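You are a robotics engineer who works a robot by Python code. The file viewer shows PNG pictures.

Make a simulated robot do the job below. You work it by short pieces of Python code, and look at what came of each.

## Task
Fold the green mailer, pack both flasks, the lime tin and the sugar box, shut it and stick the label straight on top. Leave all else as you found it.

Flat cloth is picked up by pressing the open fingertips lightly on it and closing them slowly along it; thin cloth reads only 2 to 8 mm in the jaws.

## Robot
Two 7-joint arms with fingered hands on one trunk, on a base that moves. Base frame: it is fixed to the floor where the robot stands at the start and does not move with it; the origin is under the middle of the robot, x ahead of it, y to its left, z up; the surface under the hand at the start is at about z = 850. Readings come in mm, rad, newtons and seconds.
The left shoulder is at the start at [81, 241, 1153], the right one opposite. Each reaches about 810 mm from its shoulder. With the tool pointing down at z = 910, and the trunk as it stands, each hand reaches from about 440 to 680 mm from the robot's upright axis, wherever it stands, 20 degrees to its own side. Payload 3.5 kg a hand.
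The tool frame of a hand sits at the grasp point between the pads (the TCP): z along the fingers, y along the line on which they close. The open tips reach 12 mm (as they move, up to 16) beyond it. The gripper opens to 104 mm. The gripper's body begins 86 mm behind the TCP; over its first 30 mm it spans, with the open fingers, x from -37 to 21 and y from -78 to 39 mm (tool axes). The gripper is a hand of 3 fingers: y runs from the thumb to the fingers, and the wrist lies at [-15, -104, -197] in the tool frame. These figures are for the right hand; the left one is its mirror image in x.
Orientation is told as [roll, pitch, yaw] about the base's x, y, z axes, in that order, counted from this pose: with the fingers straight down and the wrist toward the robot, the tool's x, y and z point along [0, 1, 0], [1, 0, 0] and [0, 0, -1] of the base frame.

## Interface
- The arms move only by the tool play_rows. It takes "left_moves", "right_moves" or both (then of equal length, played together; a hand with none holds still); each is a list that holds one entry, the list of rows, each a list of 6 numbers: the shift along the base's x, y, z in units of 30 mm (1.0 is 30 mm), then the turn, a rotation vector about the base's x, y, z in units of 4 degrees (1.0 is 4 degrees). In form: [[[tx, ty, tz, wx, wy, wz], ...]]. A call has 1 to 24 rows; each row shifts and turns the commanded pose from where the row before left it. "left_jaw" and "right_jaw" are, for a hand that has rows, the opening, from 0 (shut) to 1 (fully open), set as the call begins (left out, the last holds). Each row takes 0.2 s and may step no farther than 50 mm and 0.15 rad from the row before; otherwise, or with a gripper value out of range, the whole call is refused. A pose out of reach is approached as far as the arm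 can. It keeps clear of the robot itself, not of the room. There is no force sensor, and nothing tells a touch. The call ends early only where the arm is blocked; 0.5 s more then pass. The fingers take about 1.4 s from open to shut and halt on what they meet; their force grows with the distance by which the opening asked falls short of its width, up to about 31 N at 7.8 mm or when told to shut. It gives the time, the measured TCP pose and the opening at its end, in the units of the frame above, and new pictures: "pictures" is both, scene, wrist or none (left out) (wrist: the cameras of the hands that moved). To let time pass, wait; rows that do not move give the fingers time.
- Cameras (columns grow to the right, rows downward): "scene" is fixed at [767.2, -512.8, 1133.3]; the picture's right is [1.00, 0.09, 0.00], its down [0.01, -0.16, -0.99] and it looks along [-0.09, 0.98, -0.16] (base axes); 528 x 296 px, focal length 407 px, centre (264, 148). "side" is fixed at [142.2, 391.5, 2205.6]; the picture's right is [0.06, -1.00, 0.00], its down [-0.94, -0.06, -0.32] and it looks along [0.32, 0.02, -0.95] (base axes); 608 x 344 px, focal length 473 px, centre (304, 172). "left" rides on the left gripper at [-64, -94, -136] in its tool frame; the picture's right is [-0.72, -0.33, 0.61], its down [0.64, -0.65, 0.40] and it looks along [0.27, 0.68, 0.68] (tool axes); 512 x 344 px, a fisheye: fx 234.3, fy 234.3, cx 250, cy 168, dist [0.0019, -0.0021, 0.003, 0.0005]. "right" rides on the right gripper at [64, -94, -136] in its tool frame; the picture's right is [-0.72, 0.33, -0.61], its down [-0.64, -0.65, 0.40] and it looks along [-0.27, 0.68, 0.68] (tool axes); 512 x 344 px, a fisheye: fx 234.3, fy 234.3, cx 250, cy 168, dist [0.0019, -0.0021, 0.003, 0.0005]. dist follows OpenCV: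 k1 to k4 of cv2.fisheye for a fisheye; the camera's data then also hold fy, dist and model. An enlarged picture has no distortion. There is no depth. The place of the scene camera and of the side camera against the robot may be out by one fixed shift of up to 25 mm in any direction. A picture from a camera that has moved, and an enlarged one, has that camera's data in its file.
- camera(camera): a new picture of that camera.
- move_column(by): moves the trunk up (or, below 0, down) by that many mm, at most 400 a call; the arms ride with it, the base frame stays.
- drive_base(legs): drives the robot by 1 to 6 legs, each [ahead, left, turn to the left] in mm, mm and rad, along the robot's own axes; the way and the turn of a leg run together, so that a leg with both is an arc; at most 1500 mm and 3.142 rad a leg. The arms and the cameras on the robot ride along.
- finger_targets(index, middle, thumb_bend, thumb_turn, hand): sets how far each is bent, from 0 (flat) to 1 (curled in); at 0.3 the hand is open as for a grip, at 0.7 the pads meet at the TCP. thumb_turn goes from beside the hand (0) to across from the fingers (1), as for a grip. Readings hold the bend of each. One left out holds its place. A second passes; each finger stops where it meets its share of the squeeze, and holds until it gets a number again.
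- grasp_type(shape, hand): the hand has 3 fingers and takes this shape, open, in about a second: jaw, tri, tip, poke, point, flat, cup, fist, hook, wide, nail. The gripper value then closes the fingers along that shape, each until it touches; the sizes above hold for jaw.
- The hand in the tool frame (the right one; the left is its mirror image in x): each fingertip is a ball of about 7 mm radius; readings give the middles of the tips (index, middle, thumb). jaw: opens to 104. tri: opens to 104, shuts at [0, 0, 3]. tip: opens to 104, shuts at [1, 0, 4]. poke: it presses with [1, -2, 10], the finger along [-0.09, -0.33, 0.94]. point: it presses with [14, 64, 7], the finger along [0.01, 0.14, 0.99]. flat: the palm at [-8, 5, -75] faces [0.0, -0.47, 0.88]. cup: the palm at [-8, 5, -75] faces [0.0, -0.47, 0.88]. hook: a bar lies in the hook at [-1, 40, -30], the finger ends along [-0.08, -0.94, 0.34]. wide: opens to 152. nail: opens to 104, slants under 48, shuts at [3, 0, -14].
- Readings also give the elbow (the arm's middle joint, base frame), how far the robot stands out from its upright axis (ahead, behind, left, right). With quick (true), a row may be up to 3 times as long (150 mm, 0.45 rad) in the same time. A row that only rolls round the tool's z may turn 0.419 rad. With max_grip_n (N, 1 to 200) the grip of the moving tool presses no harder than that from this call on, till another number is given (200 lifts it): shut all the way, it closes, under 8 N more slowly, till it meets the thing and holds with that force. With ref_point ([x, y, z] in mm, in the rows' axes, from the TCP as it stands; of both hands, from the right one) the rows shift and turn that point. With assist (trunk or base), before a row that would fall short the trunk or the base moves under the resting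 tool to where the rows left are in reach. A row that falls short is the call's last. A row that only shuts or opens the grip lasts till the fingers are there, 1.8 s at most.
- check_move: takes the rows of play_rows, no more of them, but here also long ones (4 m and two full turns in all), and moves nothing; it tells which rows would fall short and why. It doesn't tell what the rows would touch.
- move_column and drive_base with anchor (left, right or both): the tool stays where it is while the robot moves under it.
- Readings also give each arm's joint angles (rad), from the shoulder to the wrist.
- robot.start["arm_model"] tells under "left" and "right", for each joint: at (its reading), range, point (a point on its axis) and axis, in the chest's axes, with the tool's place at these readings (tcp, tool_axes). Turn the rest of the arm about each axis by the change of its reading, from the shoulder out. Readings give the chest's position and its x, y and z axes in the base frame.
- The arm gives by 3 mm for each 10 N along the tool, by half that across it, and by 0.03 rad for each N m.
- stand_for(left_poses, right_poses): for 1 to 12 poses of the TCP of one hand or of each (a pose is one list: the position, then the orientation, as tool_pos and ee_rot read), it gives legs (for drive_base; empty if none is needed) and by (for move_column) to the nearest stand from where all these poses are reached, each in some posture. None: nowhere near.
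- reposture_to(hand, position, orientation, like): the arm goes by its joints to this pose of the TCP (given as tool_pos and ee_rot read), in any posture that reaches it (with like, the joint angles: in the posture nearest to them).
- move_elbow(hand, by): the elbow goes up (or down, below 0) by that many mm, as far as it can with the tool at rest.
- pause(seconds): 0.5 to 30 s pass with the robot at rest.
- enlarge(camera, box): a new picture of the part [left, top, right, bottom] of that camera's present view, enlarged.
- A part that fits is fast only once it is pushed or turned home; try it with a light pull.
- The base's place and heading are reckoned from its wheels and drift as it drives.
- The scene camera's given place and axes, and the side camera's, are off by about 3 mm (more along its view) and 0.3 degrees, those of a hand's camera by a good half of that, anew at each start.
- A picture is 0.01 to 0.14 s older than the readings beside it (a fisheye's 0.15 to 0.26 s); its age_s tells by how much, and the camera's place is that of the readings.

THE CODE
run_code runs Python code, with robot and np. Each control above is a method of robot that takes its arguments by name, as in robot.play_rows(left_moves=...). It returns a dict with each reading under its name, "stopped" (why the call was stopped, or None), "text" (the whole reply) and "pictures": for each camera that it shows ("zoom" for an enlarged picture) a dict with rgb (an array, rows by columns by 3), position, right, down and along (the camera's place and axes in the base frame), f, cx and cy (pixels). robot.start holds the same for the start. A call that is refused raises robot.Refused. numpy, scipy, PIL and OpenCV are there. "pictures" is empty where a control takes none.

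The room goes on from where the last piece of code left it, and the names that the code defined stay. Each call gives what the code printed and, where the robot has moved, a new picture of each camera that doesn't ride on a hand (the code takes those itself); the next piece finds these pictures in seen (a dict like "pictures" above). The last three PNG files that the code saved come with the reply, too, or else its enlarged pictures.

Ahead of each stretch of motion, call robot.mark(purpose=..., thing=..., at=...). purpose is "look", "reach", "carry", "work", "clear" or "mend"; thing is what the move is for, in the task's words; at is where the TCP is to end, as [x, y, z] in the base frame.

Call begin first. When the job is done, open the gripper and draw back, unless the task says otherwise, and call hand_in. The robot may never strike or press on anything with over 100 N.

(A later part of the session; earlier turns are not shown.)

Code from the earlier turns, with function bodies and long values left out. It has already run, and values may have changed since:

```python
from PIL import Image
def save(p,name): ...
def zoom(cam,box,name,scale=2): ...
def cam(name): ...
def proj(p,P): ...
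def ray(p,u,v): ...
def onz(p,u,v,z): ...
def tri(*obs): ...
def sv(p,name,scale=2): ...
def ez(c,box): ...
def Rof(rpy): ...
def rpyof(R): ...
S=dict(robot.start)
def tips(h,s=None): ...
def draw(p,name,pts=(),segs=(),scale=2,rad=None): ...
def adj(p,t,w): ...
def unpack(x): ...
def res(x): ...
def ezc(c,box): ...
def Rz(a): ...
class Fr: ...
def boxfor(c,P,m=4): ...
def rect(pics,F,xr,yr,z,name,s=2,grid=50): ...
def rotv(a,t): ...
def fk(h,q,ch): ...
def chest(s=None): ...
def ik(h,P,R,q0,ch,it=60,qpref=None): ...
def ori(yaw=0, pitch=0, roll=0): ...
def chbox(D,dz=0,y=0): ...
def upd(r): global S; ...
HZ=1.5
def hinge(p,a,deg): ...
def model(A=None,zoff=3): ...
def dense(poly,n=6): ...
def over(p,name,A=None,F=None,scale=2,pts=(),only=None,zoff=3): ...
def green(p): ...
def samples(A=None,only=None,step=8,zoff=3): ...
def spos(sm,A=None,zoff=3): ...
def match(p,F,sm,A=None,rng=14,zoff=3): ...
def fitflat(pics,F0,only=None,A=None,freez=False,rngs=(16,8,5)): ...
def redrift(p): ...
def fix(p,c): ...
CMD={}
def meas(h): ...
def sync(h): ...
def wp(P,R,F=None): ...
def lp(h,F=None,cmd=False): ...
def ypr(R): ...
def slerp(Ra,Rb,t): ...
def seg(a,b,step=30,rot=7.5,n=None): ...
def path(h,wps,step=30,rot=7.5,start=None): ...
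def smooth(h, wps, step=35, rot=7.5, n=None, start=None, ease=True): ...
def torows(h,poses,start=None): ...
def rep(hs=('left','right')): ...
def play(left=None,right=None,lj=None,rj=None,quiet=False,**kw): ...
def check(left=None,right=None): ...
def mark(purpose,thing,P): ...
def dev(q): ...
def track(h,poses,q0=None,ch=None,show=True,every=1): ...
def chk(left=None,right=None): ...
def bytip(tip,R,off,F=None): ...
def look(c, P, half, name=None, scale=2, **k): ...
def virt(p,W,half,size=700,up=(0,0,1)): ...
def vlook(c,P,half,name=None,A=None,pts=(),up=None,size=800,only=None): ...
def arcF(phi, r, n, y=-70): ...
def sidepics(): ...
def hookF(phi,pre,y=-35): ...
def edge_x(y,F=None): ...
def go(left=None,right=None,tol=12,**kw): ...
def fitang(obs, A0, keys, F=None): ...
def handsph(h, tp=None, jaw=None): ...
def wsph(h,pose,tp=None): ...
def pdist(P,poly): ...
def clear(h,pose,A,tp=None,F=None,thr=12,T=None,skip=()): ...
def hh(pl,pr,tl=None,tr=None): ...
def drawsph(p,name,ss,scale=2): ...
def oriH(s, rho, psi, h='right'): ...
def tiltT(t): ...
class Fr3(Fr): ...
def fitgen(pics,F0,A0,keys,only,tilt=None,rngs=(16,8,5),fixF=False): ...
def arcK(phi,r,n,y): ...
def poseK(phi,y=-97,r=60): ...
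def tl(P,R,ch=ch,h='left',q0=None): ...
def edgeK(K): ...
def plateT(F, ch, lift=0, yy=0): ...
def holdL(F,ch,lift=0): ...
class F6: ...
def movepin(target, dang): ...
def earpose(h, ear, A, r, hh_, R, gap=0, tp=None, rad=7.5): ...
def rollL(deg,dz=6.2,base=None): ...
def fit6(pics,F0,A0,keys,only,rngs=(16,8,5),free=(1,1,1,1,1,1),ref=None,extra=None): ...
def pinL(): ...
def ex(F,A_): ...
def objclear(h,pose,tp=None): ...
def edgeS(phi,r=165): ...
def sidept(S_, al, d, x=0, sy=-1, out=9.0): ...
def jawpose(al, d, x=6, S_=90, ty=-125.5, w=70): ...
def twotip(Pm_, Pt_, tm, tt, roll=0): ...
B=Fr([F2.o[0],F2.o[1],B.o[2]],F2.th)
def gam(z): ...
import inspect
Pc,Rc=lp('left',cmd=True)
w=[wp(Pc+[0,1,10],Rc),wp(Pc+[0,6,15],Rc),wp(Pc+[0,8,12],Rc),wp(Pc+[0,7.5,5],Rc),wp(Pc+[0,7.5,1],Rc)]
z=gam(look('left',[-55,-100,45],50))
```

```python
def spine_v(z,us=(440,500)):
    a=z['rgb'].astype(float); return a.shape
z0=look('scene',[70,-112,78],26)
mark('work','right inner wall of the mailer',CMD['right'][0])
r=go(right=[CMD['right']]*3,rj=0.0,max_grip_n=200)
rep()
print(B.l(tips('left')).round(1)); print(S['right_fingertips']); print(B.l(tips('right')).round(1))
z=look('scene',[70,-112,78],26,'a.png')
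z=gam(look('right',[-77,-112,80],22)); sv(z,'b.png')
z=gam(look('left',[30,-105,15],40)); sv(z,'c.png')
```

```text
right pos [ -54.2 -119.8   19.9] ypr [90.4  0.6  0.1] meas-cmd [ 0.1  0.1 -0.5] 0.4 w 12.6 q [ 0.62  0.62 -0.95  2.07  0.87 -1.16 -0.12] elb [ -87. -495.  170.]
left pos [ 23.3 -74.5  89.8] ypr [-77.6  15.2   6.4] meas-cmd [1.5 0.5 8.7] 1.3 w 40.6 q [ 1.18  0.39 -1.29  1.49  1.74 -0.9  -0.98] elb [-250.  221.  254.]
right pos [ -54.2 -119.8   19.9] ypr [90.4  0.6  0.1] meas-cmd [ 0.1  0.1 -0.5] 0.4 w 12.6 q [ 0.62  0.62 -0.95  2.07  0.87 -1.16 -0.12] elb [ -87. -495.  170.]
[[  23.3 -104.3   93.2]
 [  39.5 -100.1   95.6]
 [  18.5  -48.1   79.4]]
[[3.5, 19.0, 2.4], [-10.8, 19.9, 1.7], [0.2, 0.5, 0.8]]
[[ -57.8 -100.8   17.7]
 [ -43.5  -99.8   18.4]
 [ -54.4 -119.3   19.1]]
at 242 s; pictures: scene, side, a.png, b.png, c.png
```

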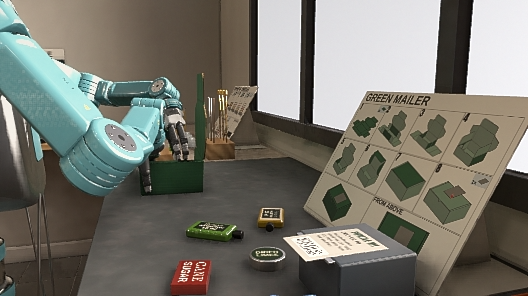

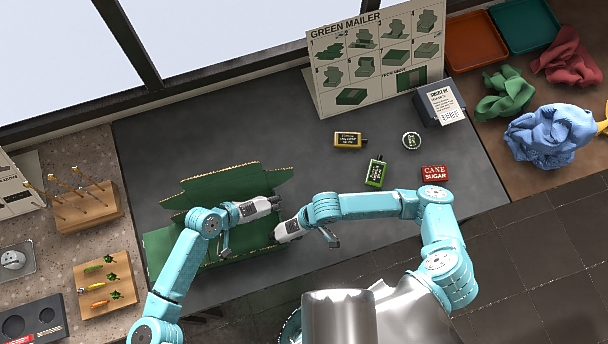

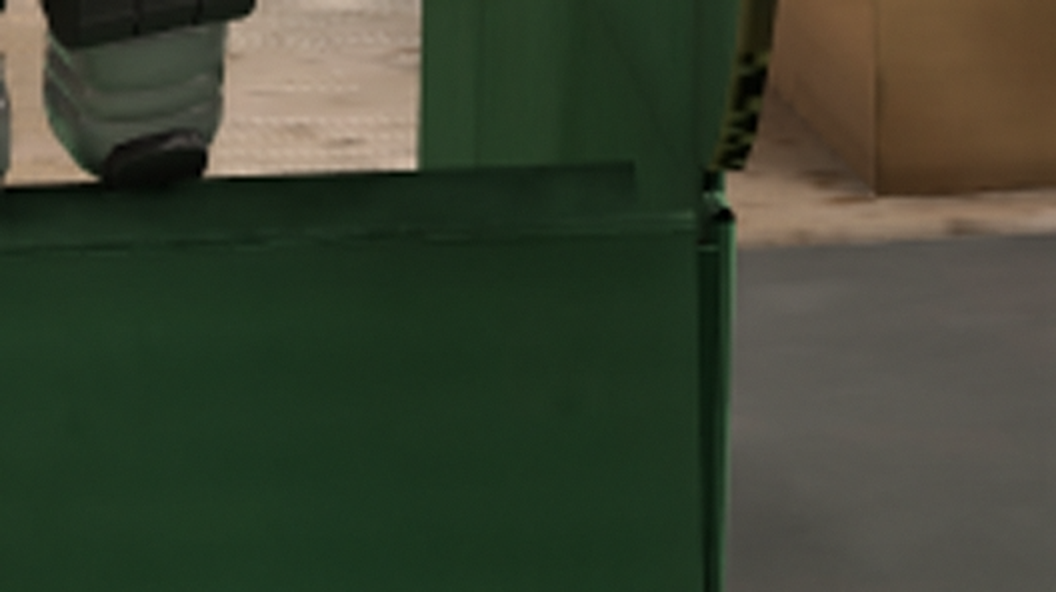

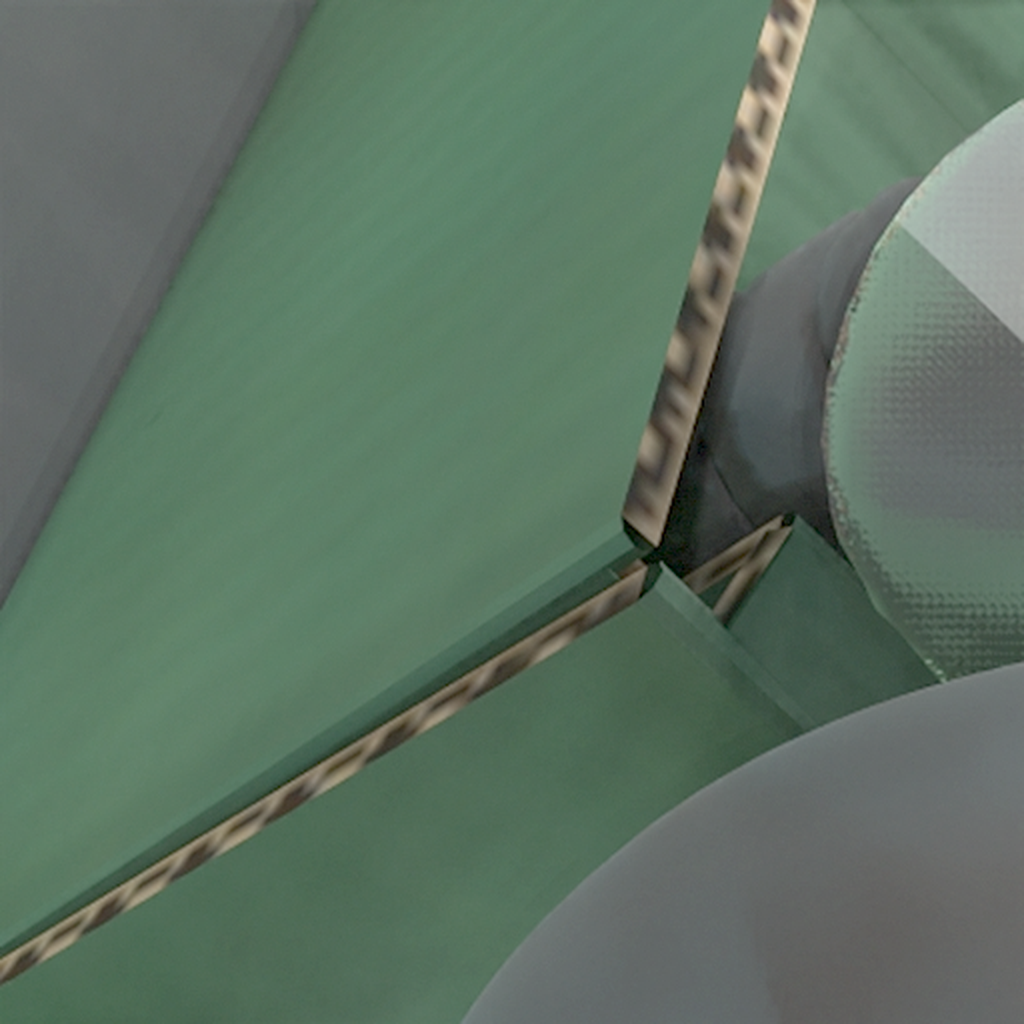

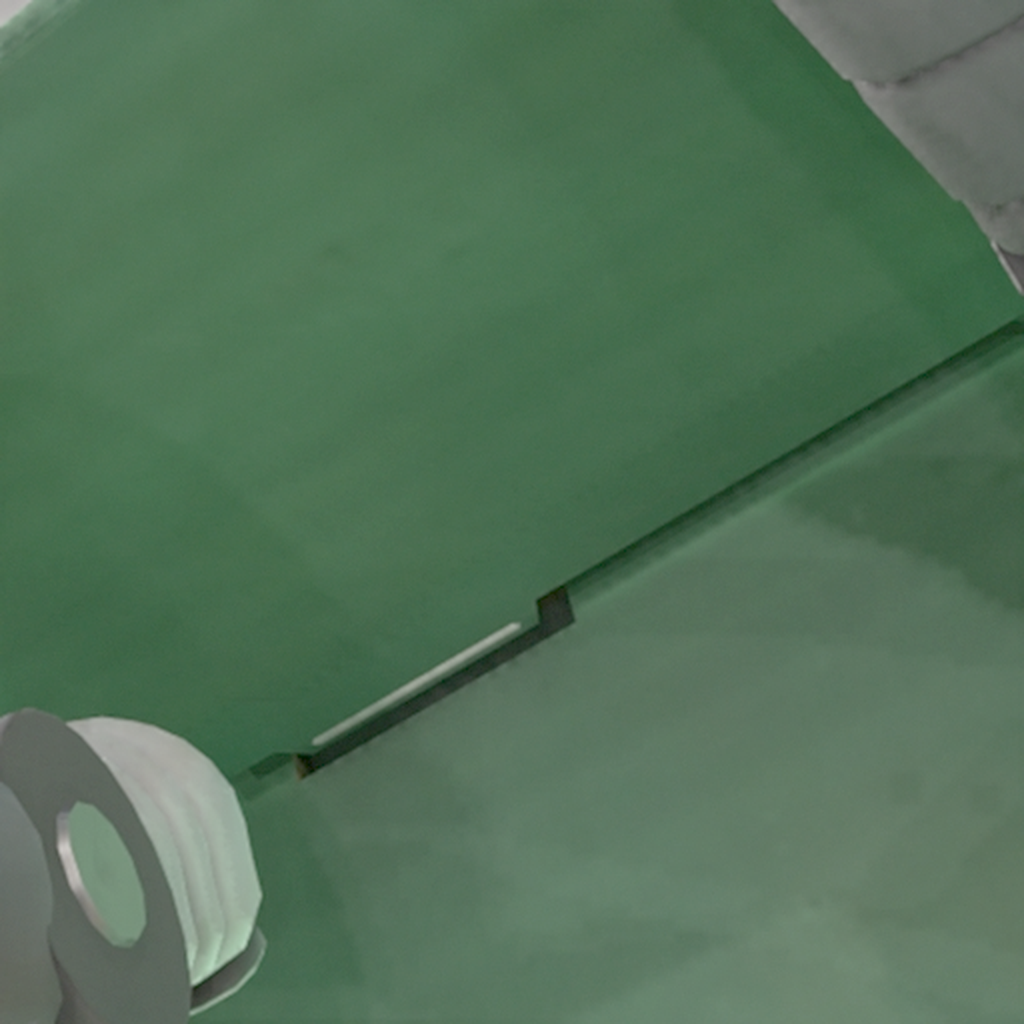

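```python
zr=look('right',[-77,-112,80],22)
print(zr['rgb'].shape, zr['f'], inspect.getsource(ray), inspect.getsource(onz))
def hit(p,u,v,ax,val,F=None,sc=2):
    F=F or B; d=ray(p,u/sc,v/sc); d=np.array(d).reshape(-1)[-3:]
    o=F.l(p['position']); dl=F.R.T@d; t=(val-o[ax])/dl[ax]; return (o+t*dl).round(2)
for nm,(u,v) in dict(fo=(622,515),fi=(659,546),so=(642,595),si=(645,560)).items(): print(nm,hit(zr,u,v,2,83))
x0=hit(zr,642,595,2,83)[0]
for nm,(u,v) in dict(so=(642,595),si=(645,560),fil=(660,565),so2=(0,985),si2=(0,957)).items(): print(nm,hit(zr,u,v,0,x0))
y0=hit(zr,642,595,2,83)[1]
xs=hit(zr,727,627,2,83.7)
print('spine start',xs)
for nm,(u,v) in dict(p0o=(727,627),p0i=(712,612),p1o=(790,528),p1i=(778,516),i2o=(700,592),i2i=(683,577)).items(): print(nm,hit(zr,u,v,0,xs[0]))
print('ear root top',hit(zr,613,572,1,y0+3),hit(zr,625,580,1,y0+3))
```

```text
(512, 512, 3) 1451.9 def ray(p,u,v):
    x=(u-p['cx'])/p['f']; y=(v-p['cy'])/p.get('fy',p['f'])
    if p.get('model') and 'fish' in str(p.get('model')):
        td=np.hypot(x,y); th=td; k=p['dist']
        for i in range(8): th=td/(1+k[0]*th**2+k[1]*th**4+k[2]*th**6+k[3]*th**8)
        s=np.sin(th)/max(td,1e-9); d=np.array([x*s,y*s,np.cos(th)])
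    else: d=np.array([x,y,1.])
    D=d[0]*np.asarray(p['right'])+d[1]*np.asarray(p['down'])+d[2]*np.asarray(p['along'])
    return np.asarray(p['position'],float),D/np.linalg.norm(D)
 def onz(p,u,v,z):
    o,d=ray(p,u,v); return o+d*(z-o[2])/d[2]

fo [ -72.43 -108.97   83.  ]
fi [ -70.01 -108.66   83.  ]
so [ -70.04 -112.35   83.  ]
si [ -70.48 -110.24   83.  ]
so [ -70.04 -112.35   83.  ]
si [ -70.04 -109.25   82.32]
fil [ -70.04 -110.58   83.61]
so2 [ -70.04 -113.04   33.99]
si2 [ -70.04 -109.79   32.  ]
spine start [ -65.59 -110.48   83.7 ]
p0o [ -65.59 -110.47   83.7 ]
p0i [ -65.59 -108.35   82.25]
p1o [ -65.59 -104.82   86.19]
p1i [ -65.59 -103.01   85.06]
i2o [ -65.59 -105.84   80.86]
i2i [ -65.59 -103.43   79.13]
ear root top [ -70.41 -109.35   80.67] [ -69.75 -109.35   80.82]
at 242 s; pictures: 873_zoom.png
```

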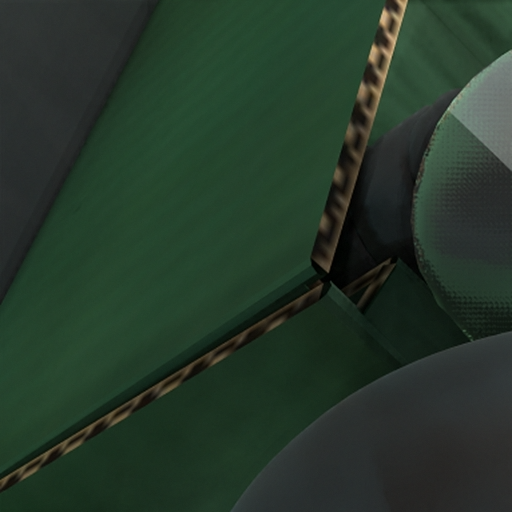

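```python
z1=gam(look('scene',[80,-112,42],85)); 
za=gam(look('scene',[80,-112,10],26)); zb=gam(look('scene',[80,-112,45],26)); zc=gam(look('scene',[80,-112,75],26))
def crop(z,u0,u1): return z['rgb'][:,u0:u1]
im=np.hstack([z['rgb'][:,170:360] for z in (za,zb,zc)])
Image.fromarray(im).resize((im.shape[1]*2,im.shape[0]*2),Image.LANCZOS).save('a.png')
zf=gam(look('scene',[-72,-112,42],85)); sv(zf,'b.png')
zr2=gam(look('right',[-72,-110,10],28)); sv(zr2,'c.png')
print(za['f'],za['rgb'].shape)
```

```text
6506.0 (296, 528, 3)
at 242 s; pictures: a.png, b.png, c.png
```

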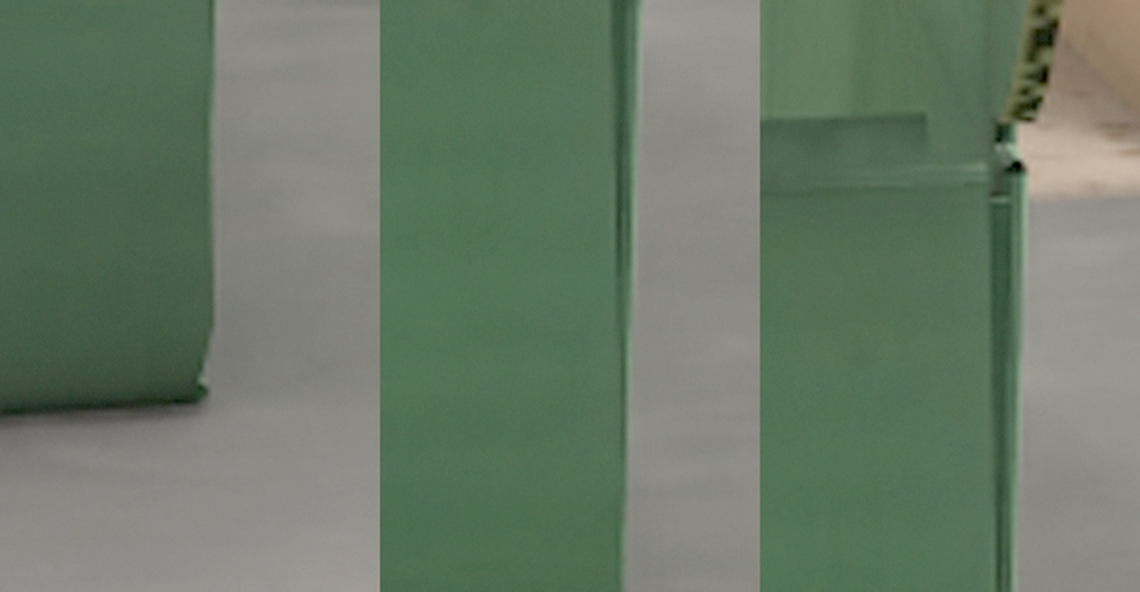

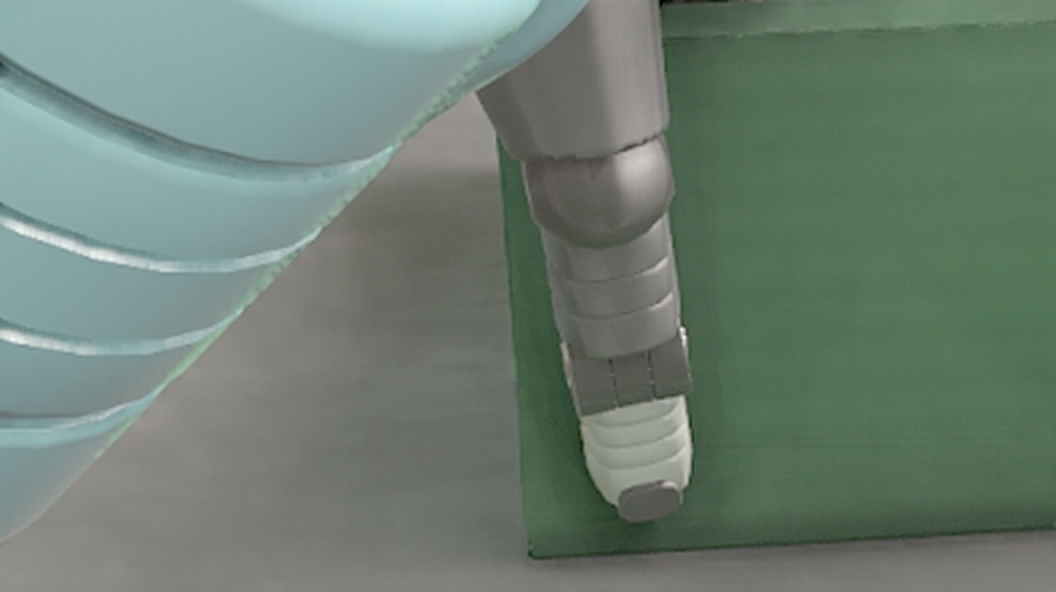

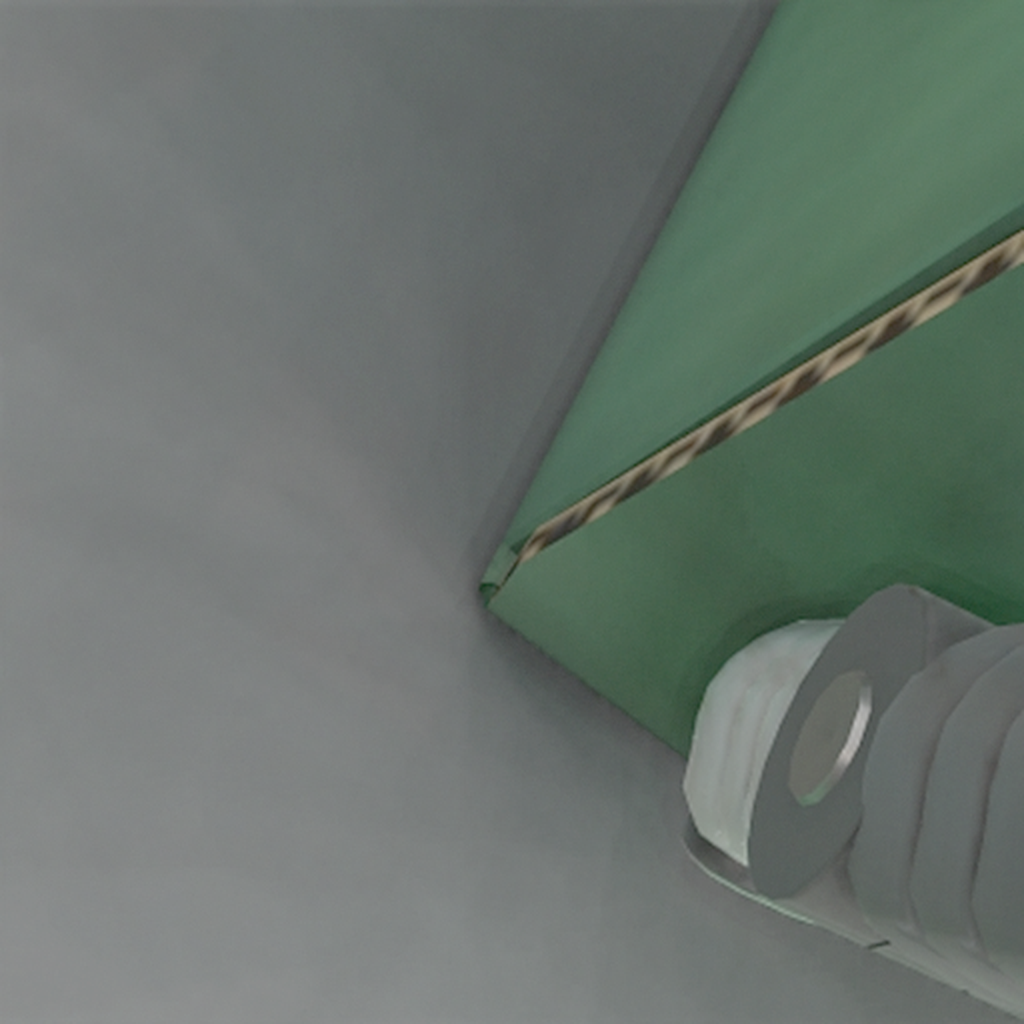

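```python
zt=gam(look('left',[42,-101,0],22))
im=zt['rgb']; 
Image.fromarray(np.clip((im.astype(float)-40)*2.0,0,255).astype(np.uint8)).resize((1280,1280),Image.BICUBIC).save('a.png')
P0=B.w([42,-103,3])
for d in ([1,0,0],[0,1,0],[0,0,1]): print(d,((proj(zt,P0+B.R@np.array(d,float))[0]-proj(zt,P0)[0])*2.5).round(2))
print(B.l(zt['position']), B.l(ezc('side',[0,0,100,60])['position']))
```

```text
[1, 0, 0] [-15.4    8.54]
[0, 1, 0] [ 3.93 17.33]
[0, 0, 1] [-12.79  -7.19]
[-76.243  32.273 187.4  ] [-310.898 -101.809 1358.372]
at 242 s; pictures: a.png
```

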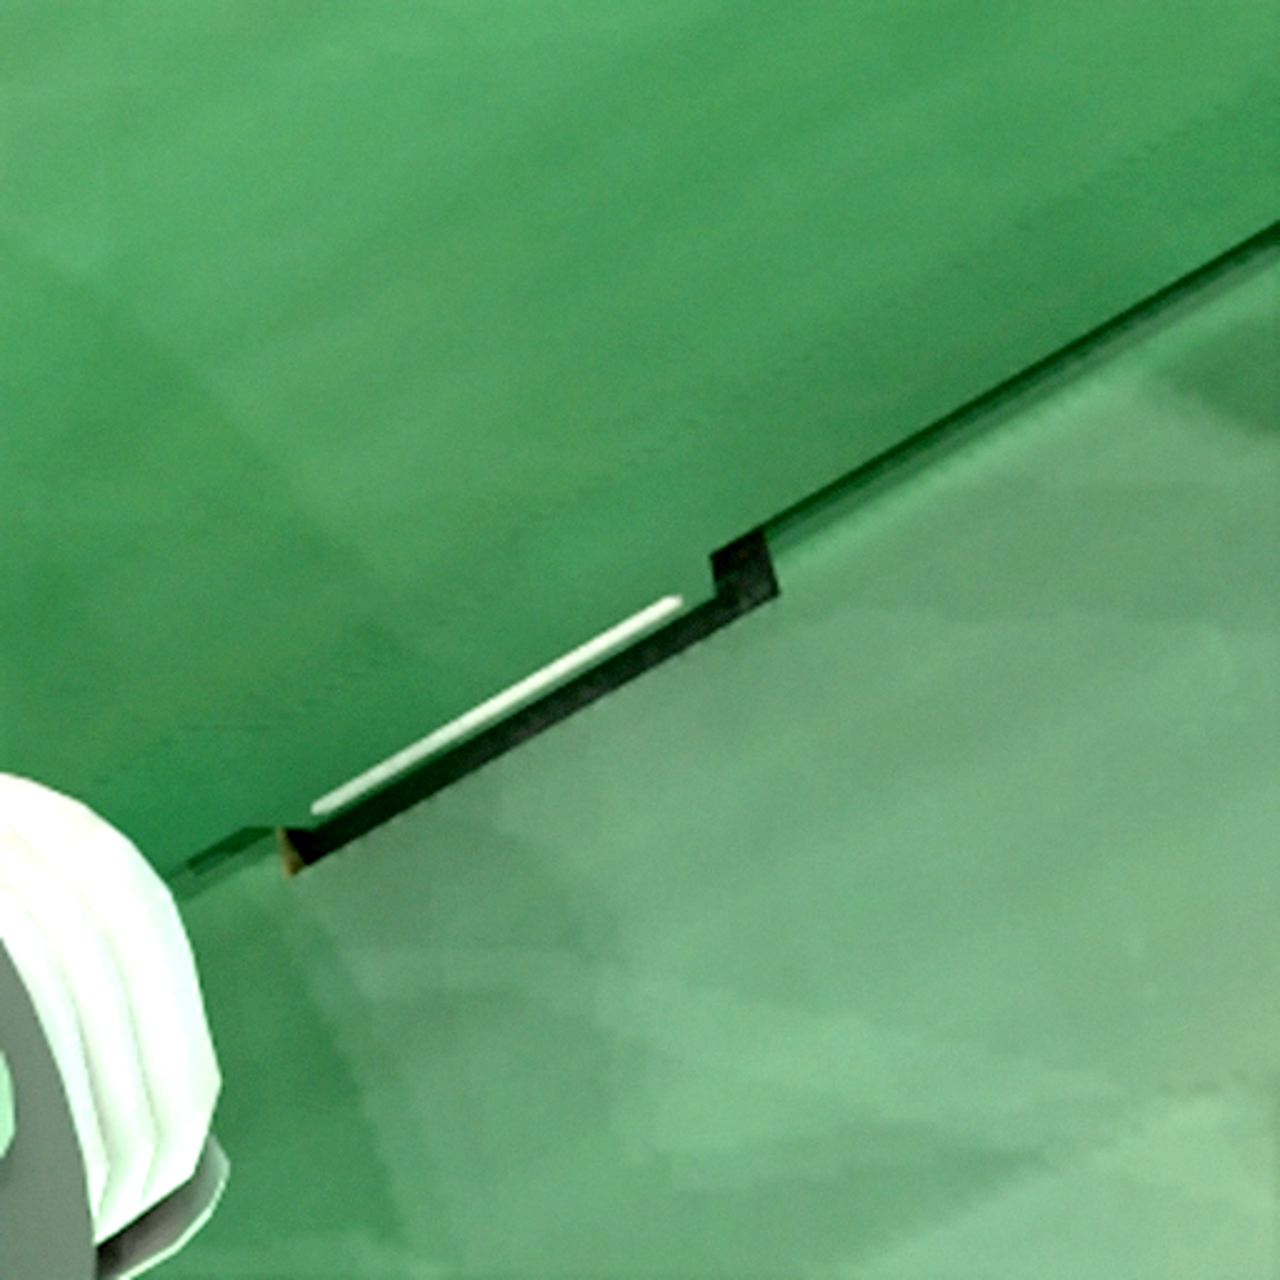

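```python
def tabpic(name,P=[42,-101,0],half=22):
    zt=gam(look('left',P,half)); im=zt['rgb']
    Image.fromarray(np.clip((im.astype(float)-40)*2.0,0,255).astype(np.uint8)).resize((1024,1024),Image.BICUBIC).save(name); return zt
r=go(right=[CMD['right']],rj=0.0,max_grip_n=5)
Pc,Rc=lp('left',cmd=True)
w=[wp(Pc+[0,-0.5,-3.5],Rc),wp(Pc+[0,-1,-7],Rc),wp(Pc+[0,-1,-7],Rc),wp(Pc+[0,-1,-7],Rc)]
mark('work','top of the right inner wall of the mailer',w[-1][0])
r=go(left=w,tol=22)
print(B.l(tips('left')).round(1)); print(S['left_fingertips']); print(B.l(tips('right')).round(1))
z=look('scene',[70,-112,78],26,'a.png')
z=gam(look('right',[-77,-112,80],22)); sv(z,'b.png')
zt=tabpic('c.png')
```

```text
right pos [ -52.9 -118.4   20. ] ypr [90.2  0.5 -0.1] meas-cmd [ 1.3  1.4 -0.4] 0.5 w 13.1 q [ 0.63  0.62 -0.95  2.07  0.87 -1.16 -0.12] elb [ -87. -495.  170.]
left pos [ 24.1 -77.6  89.4] ypr [-77.5  16.1   6.4] meas-cmd [ 2.2 -1.6 15.3] 2.2 w 42.5 q [ 1.16  0.39 -1.28  1.48  1.75 -0.89 -1.  ] elb [-249.  219.  252.]
[[  23.8 -107.9   93.3]
 [  40.5 -103.5   95.2]
 [  19.3  -51.4   78.6]]
[[-6.3, 29.6, 3.7], [11.0, 29.0, 3.6], [-0.2, -28.6, 3.0]]
[[ -59.7  -99.6   17.5]
 [ -43.   -97.3   17.5]
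 [ -53.4 -121.3   18.2]]
at 244 s; pictures: scene, side, a.png, b.png, c.png
```

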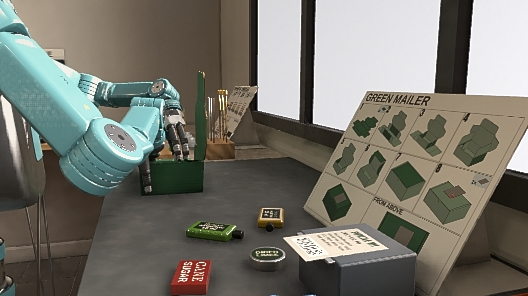

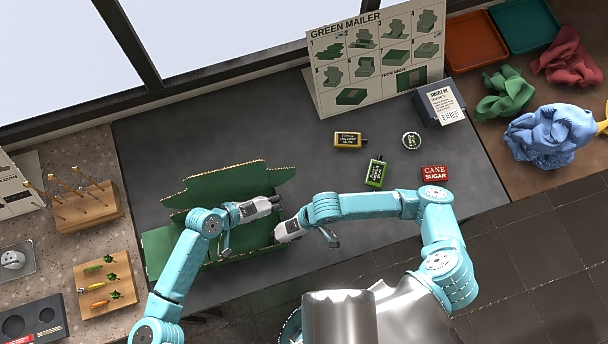

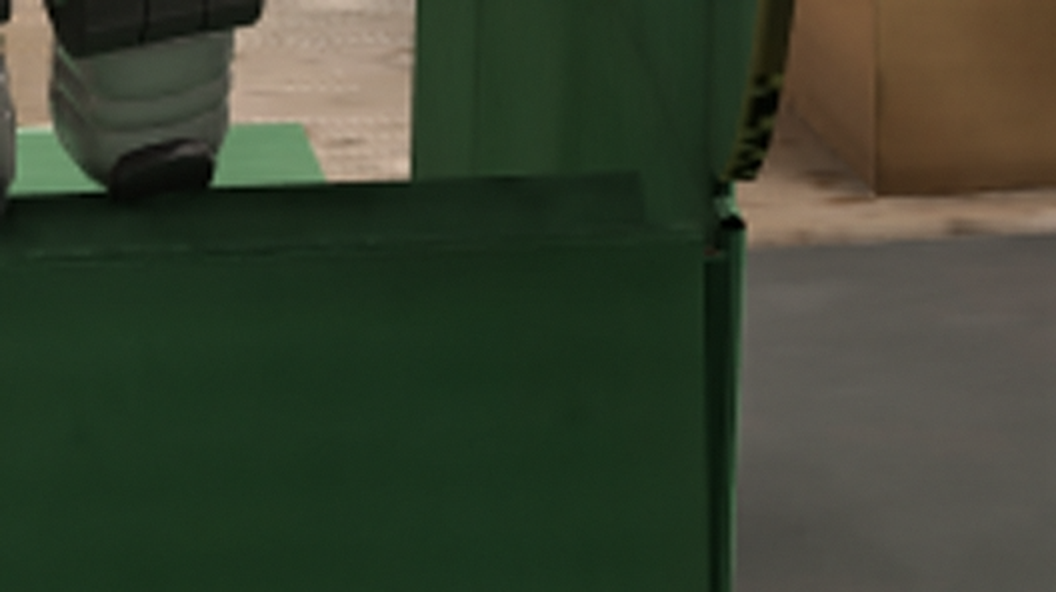

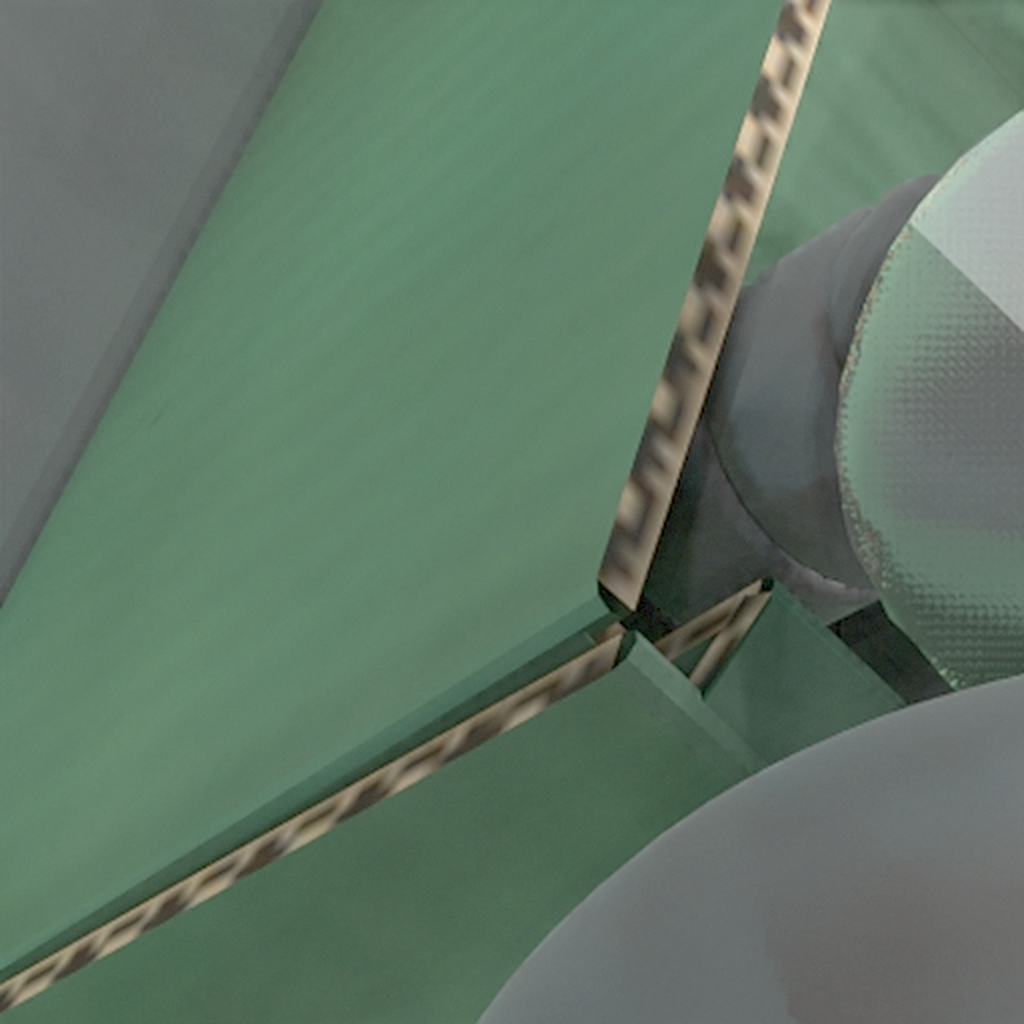

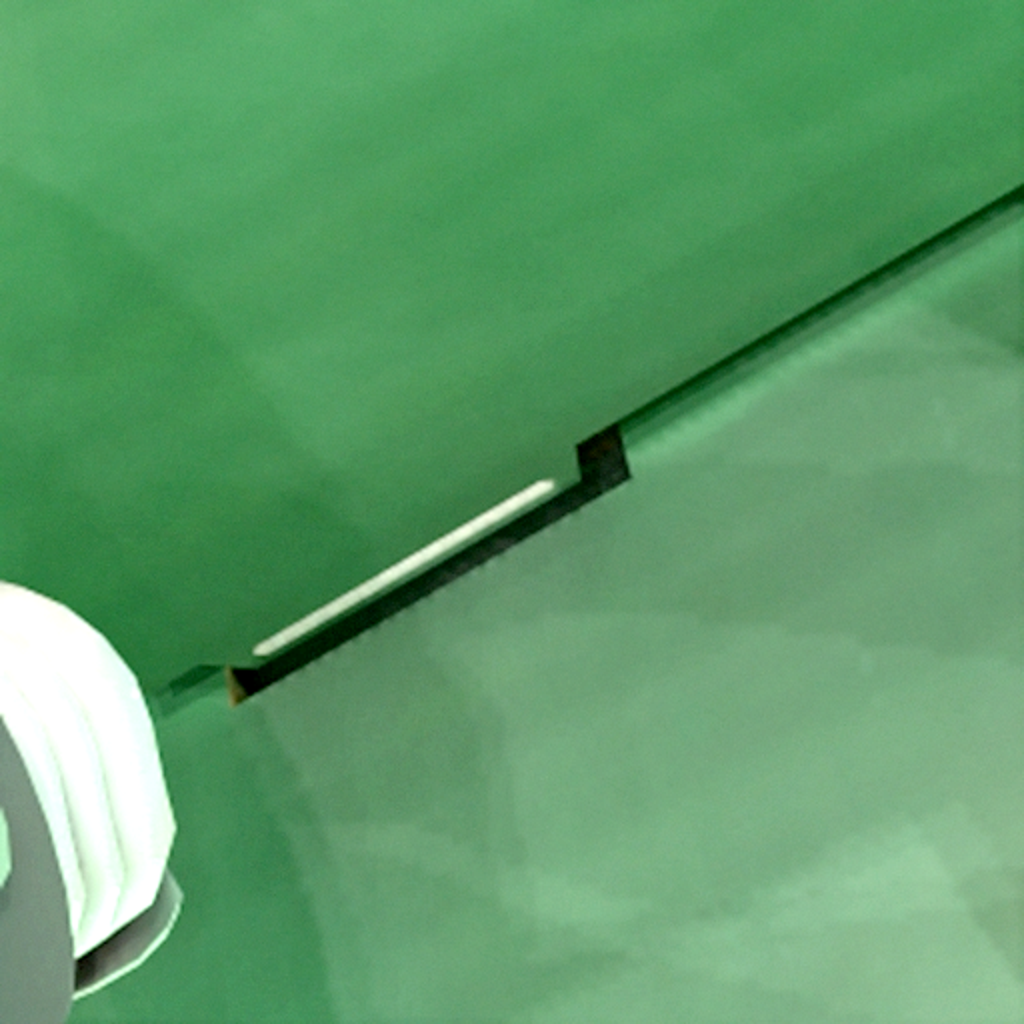

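```python
print([k for k in S if 'right' in k]); print({k:S[k] for k in S if 'bend' in k})
Pc,Rc=lp('left',cmd=True)
w=[wp(Pc+[0,1,8],Rc),wp(Pc+[0,1,17],Rc),wp(Pc+[0,1,22],Rc)]
mark('clear','top of the right inner wall of the mailer',w[-1][0])
r=go(left=w,tol=22)
print(B.l(tips('left')).round(1)); print({k:S[k] for k in S if 'bend' in k}); print(S['right_fingertips'])
zt=tabpic('a.png')
```

```text
['right_tool_pos', 'right_ee_rot', 'right_width', 'right_shape', 'right_bend', 'right_fingertips', 'right_joint angles', 'right_elbow', "right joints allow a turn about the tool's z of"]
{'left_bend': [0.53, 0.54, 0.56, 1.0], 'right_bend': [0.61, 0.6, 0.71, 1.0]}
left pos [ 23.6 -73.6  95.1] ypr [-77.7  14.2   6.2] meas-cmd [ 1.8  1.4 -1. ] 0.4 w 37.4 q [ 1.21  0.4  -1.31  1.51  1.74 -0.9  -0.95] elb [-244.  224.  266.]
[[  22.5  -96.8   95.8]
 [  40.8 -101.1   99.5]
 [  18.7  -47.1   85.2]]
{'left_bend': [0.59, 0.52, 0.56, 1.0], 'right_bend': [0.61, 0.6, 0.71, 1.0]}
[[5.5, 19.9, 2.7], [-10.5, 21.3, 3.0], [-0.4, -0.6, 1.8]]
at 245 s; pictures: scene, side, a.png
```

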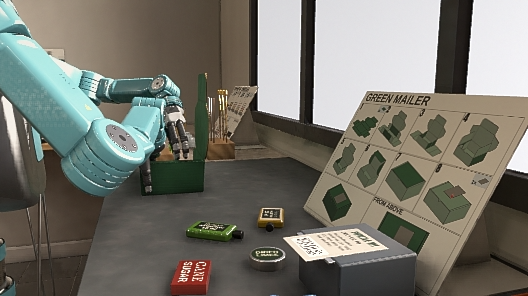

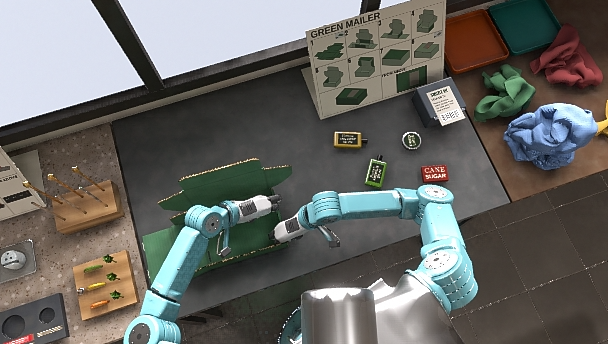

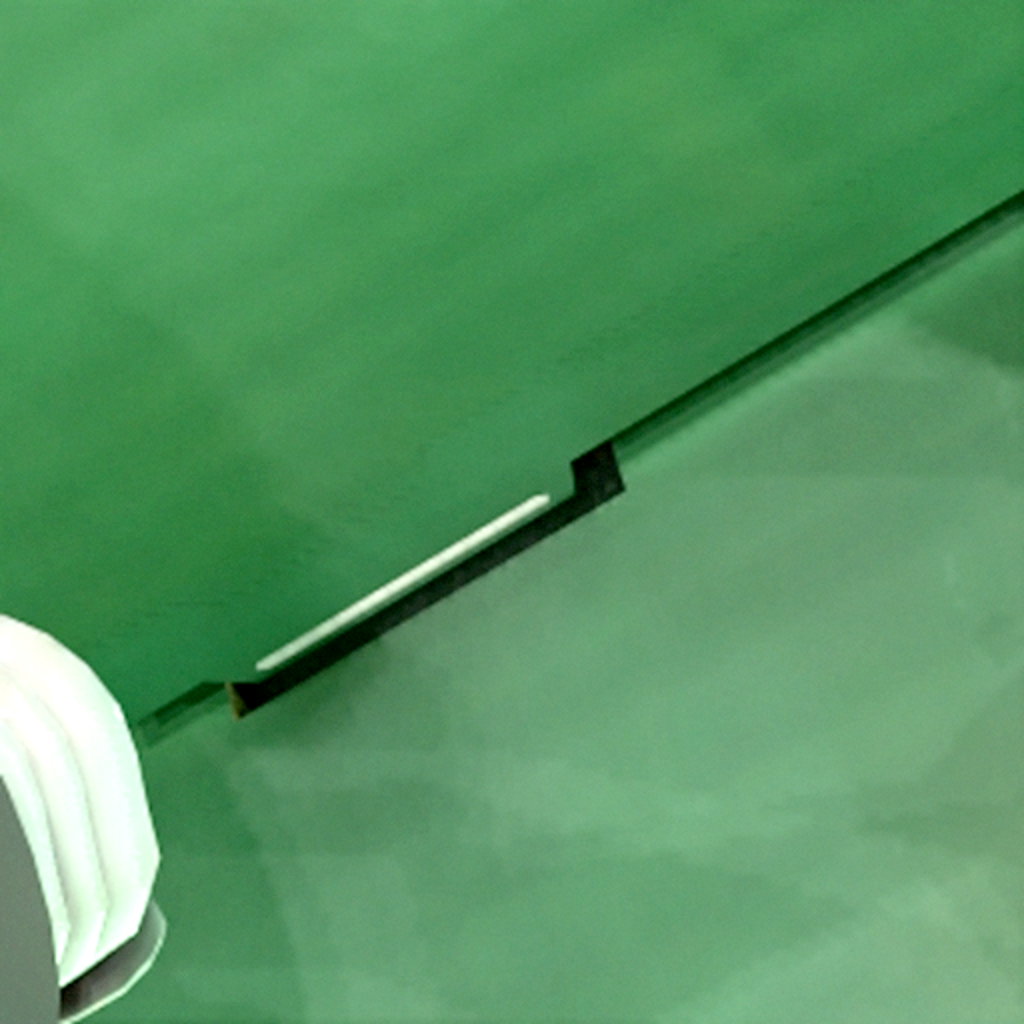

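```python
mark('work','right inner wall of the mailer (light test of the tabs)',CMD['right'][0])
r=robot.finger_targets(index=0.565,middle=0.56,hand='right'); upd(r)
print(r['text'][:600])
print({k:S[k] for k in S if 'bend' in k}); print(S['right_fingertips']); print(B.l(tips('right')).round(1))
zt=tabpic('a.png')
z=gam(look('right',[-77,-112,80],22)); sv(z,'b.png')
z=look('scene',[70,-112,78],26,'c.png')
```

```text
t: 247.0
left_tool_pos: [470.0, 511.7, 944.4]
left_ee_rot: [0.111, -0.244, -1.09]
left_width: 41.0
left_shape: wide
left_bend: [0.54, 0.54, 0.56, 1.0]
left_fingertips: [[-6.2, 28.2, 4.6], [11.4, 28.3, 4.0], [-0.2, -28.6, 3.0]]
left_joint angles: [1.213, 0.398, -1.312, 1.508, 1.745, -0.901, -0.946]
left_elbow: [125.0, 718.2, 1111.4]
right_tool_pos: [410.5, 446.0, 869.2]
right_ee_rot: [-0.001, -0.011, 1.867]
right_width: 13.0
right_shape: fingers
right_bend: [0.56, 0.56, 0.72, 1.0]
right_fingertips: [[5.7, 25.0, 4.4], [-10.6, 25.6, 3.8], [-0.3, -2.2, 2.8]]
right_joint angles: [0.627, 0.618, -0.9
{'left_bend': [0.54, 0.54, 0.56, 1.0], 'right_bend': [0.56, 0.56, 0.72, 1.0]}
[[5.7, 25.0, 4.4], [-10.6, 25.6, 3.8], [-0.3, -2.2, 2.8]]
[[ -58.1  -94.3   16.1]
 [ -41.8  -93.6   16.7]
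 [ -52.  -121.5   17.4]]
at 247 s; pictures: scene, side, a.png, b.png, c.png
```

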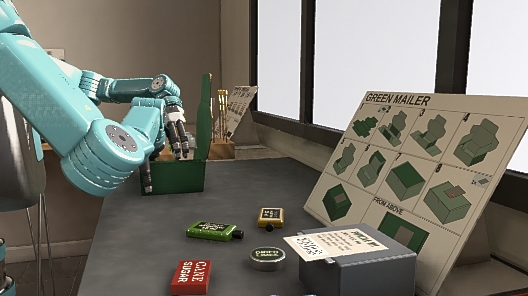

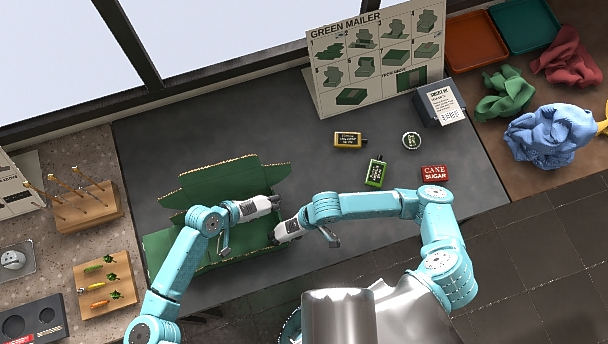

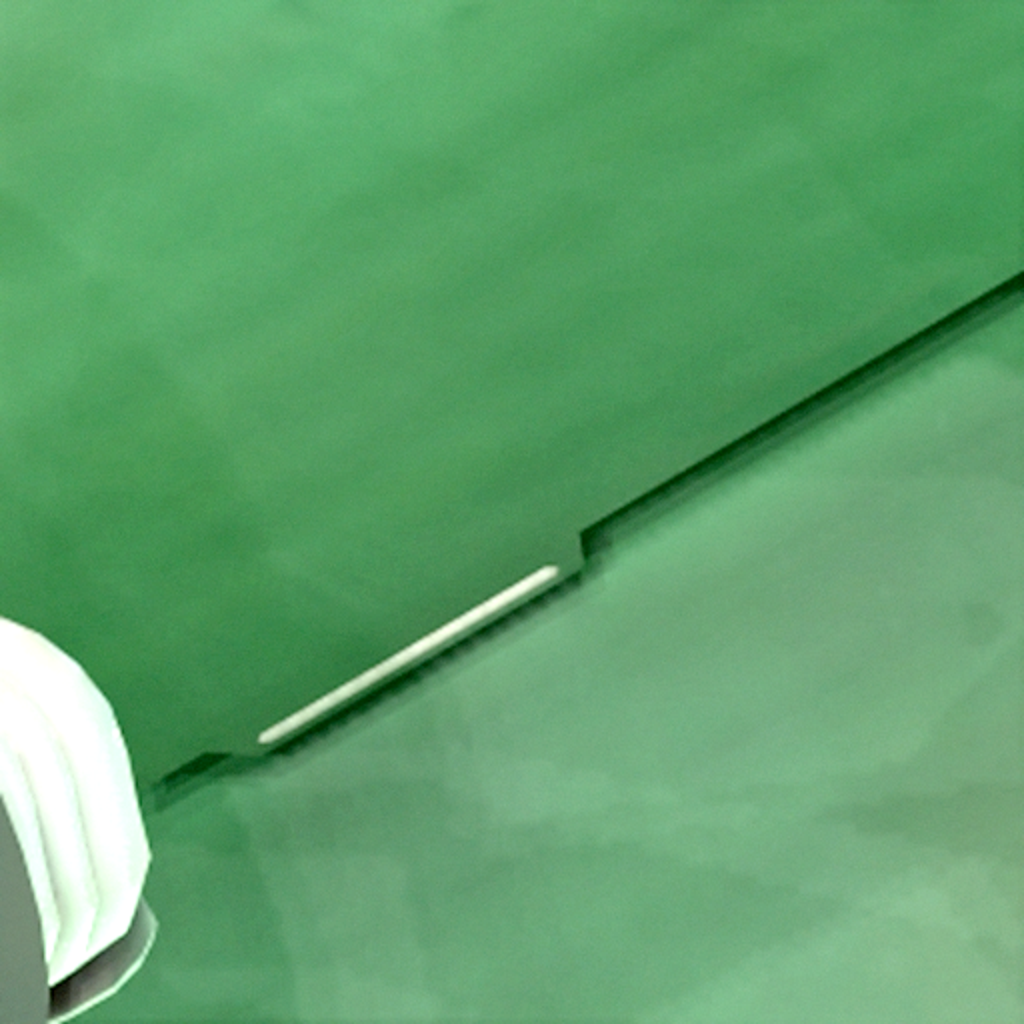

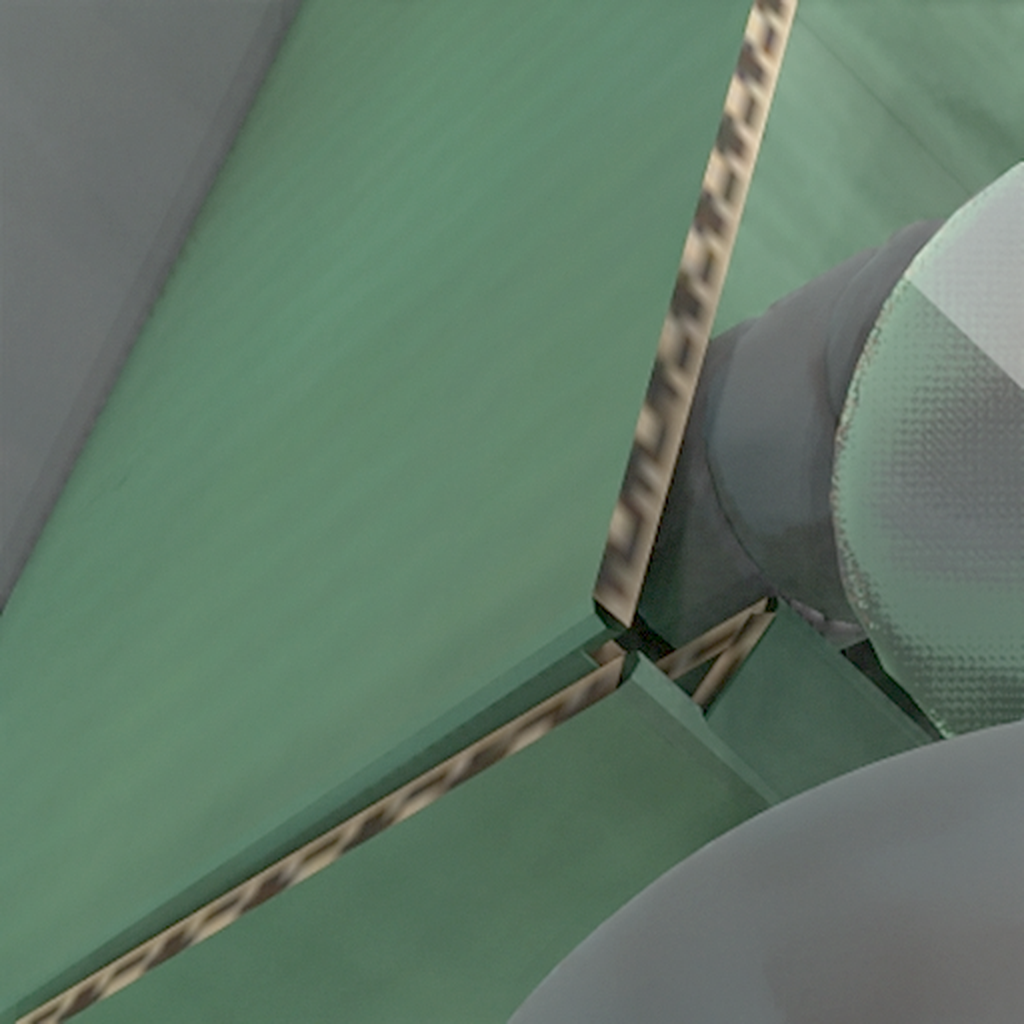

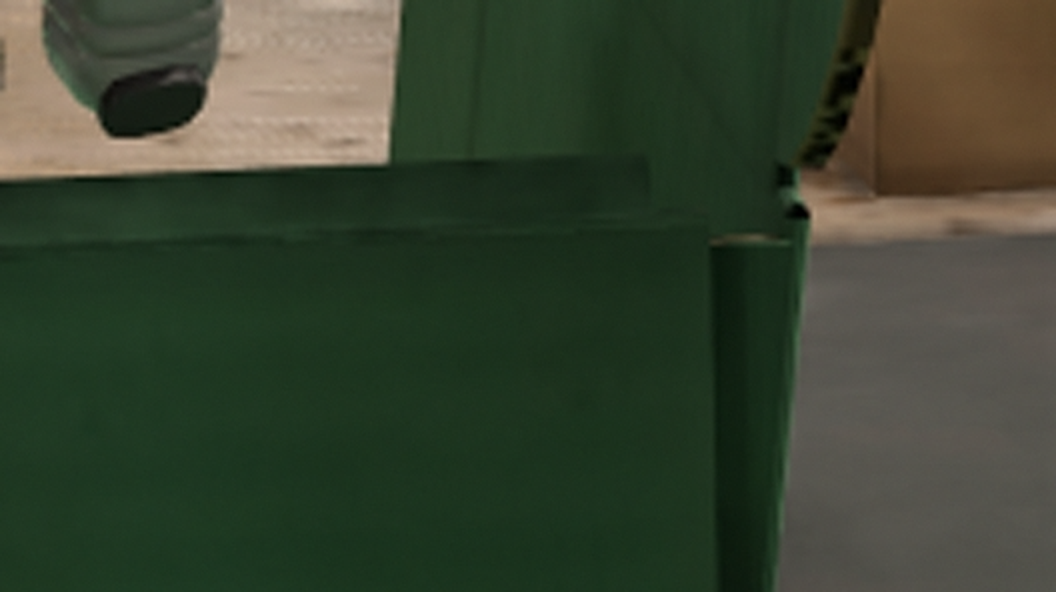

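```python
T=np.vstack([tips('left'),tips('right')]); print(B.l(T).round(1))
z=gam(look('side',[40,-108,88],60)); sv(z,'a.png')
z=gam(look('left',[30,-106,88],28)); sv(z,'b.png')
z=look('scene',[30,-112,85],55,'c.png')
```

```text
[[  23.4 -102.8   97.1]
 [  40.4  -99.1   99.6]
 [  18.7  -47.    85.6]
 [ -58.1  -94.3   16.1]
 [ -41.8  -93.6   16.7]
 [ -52.  -121.5   17.4]]
at 247 s; pictures: a.png, b.png, c.png
```

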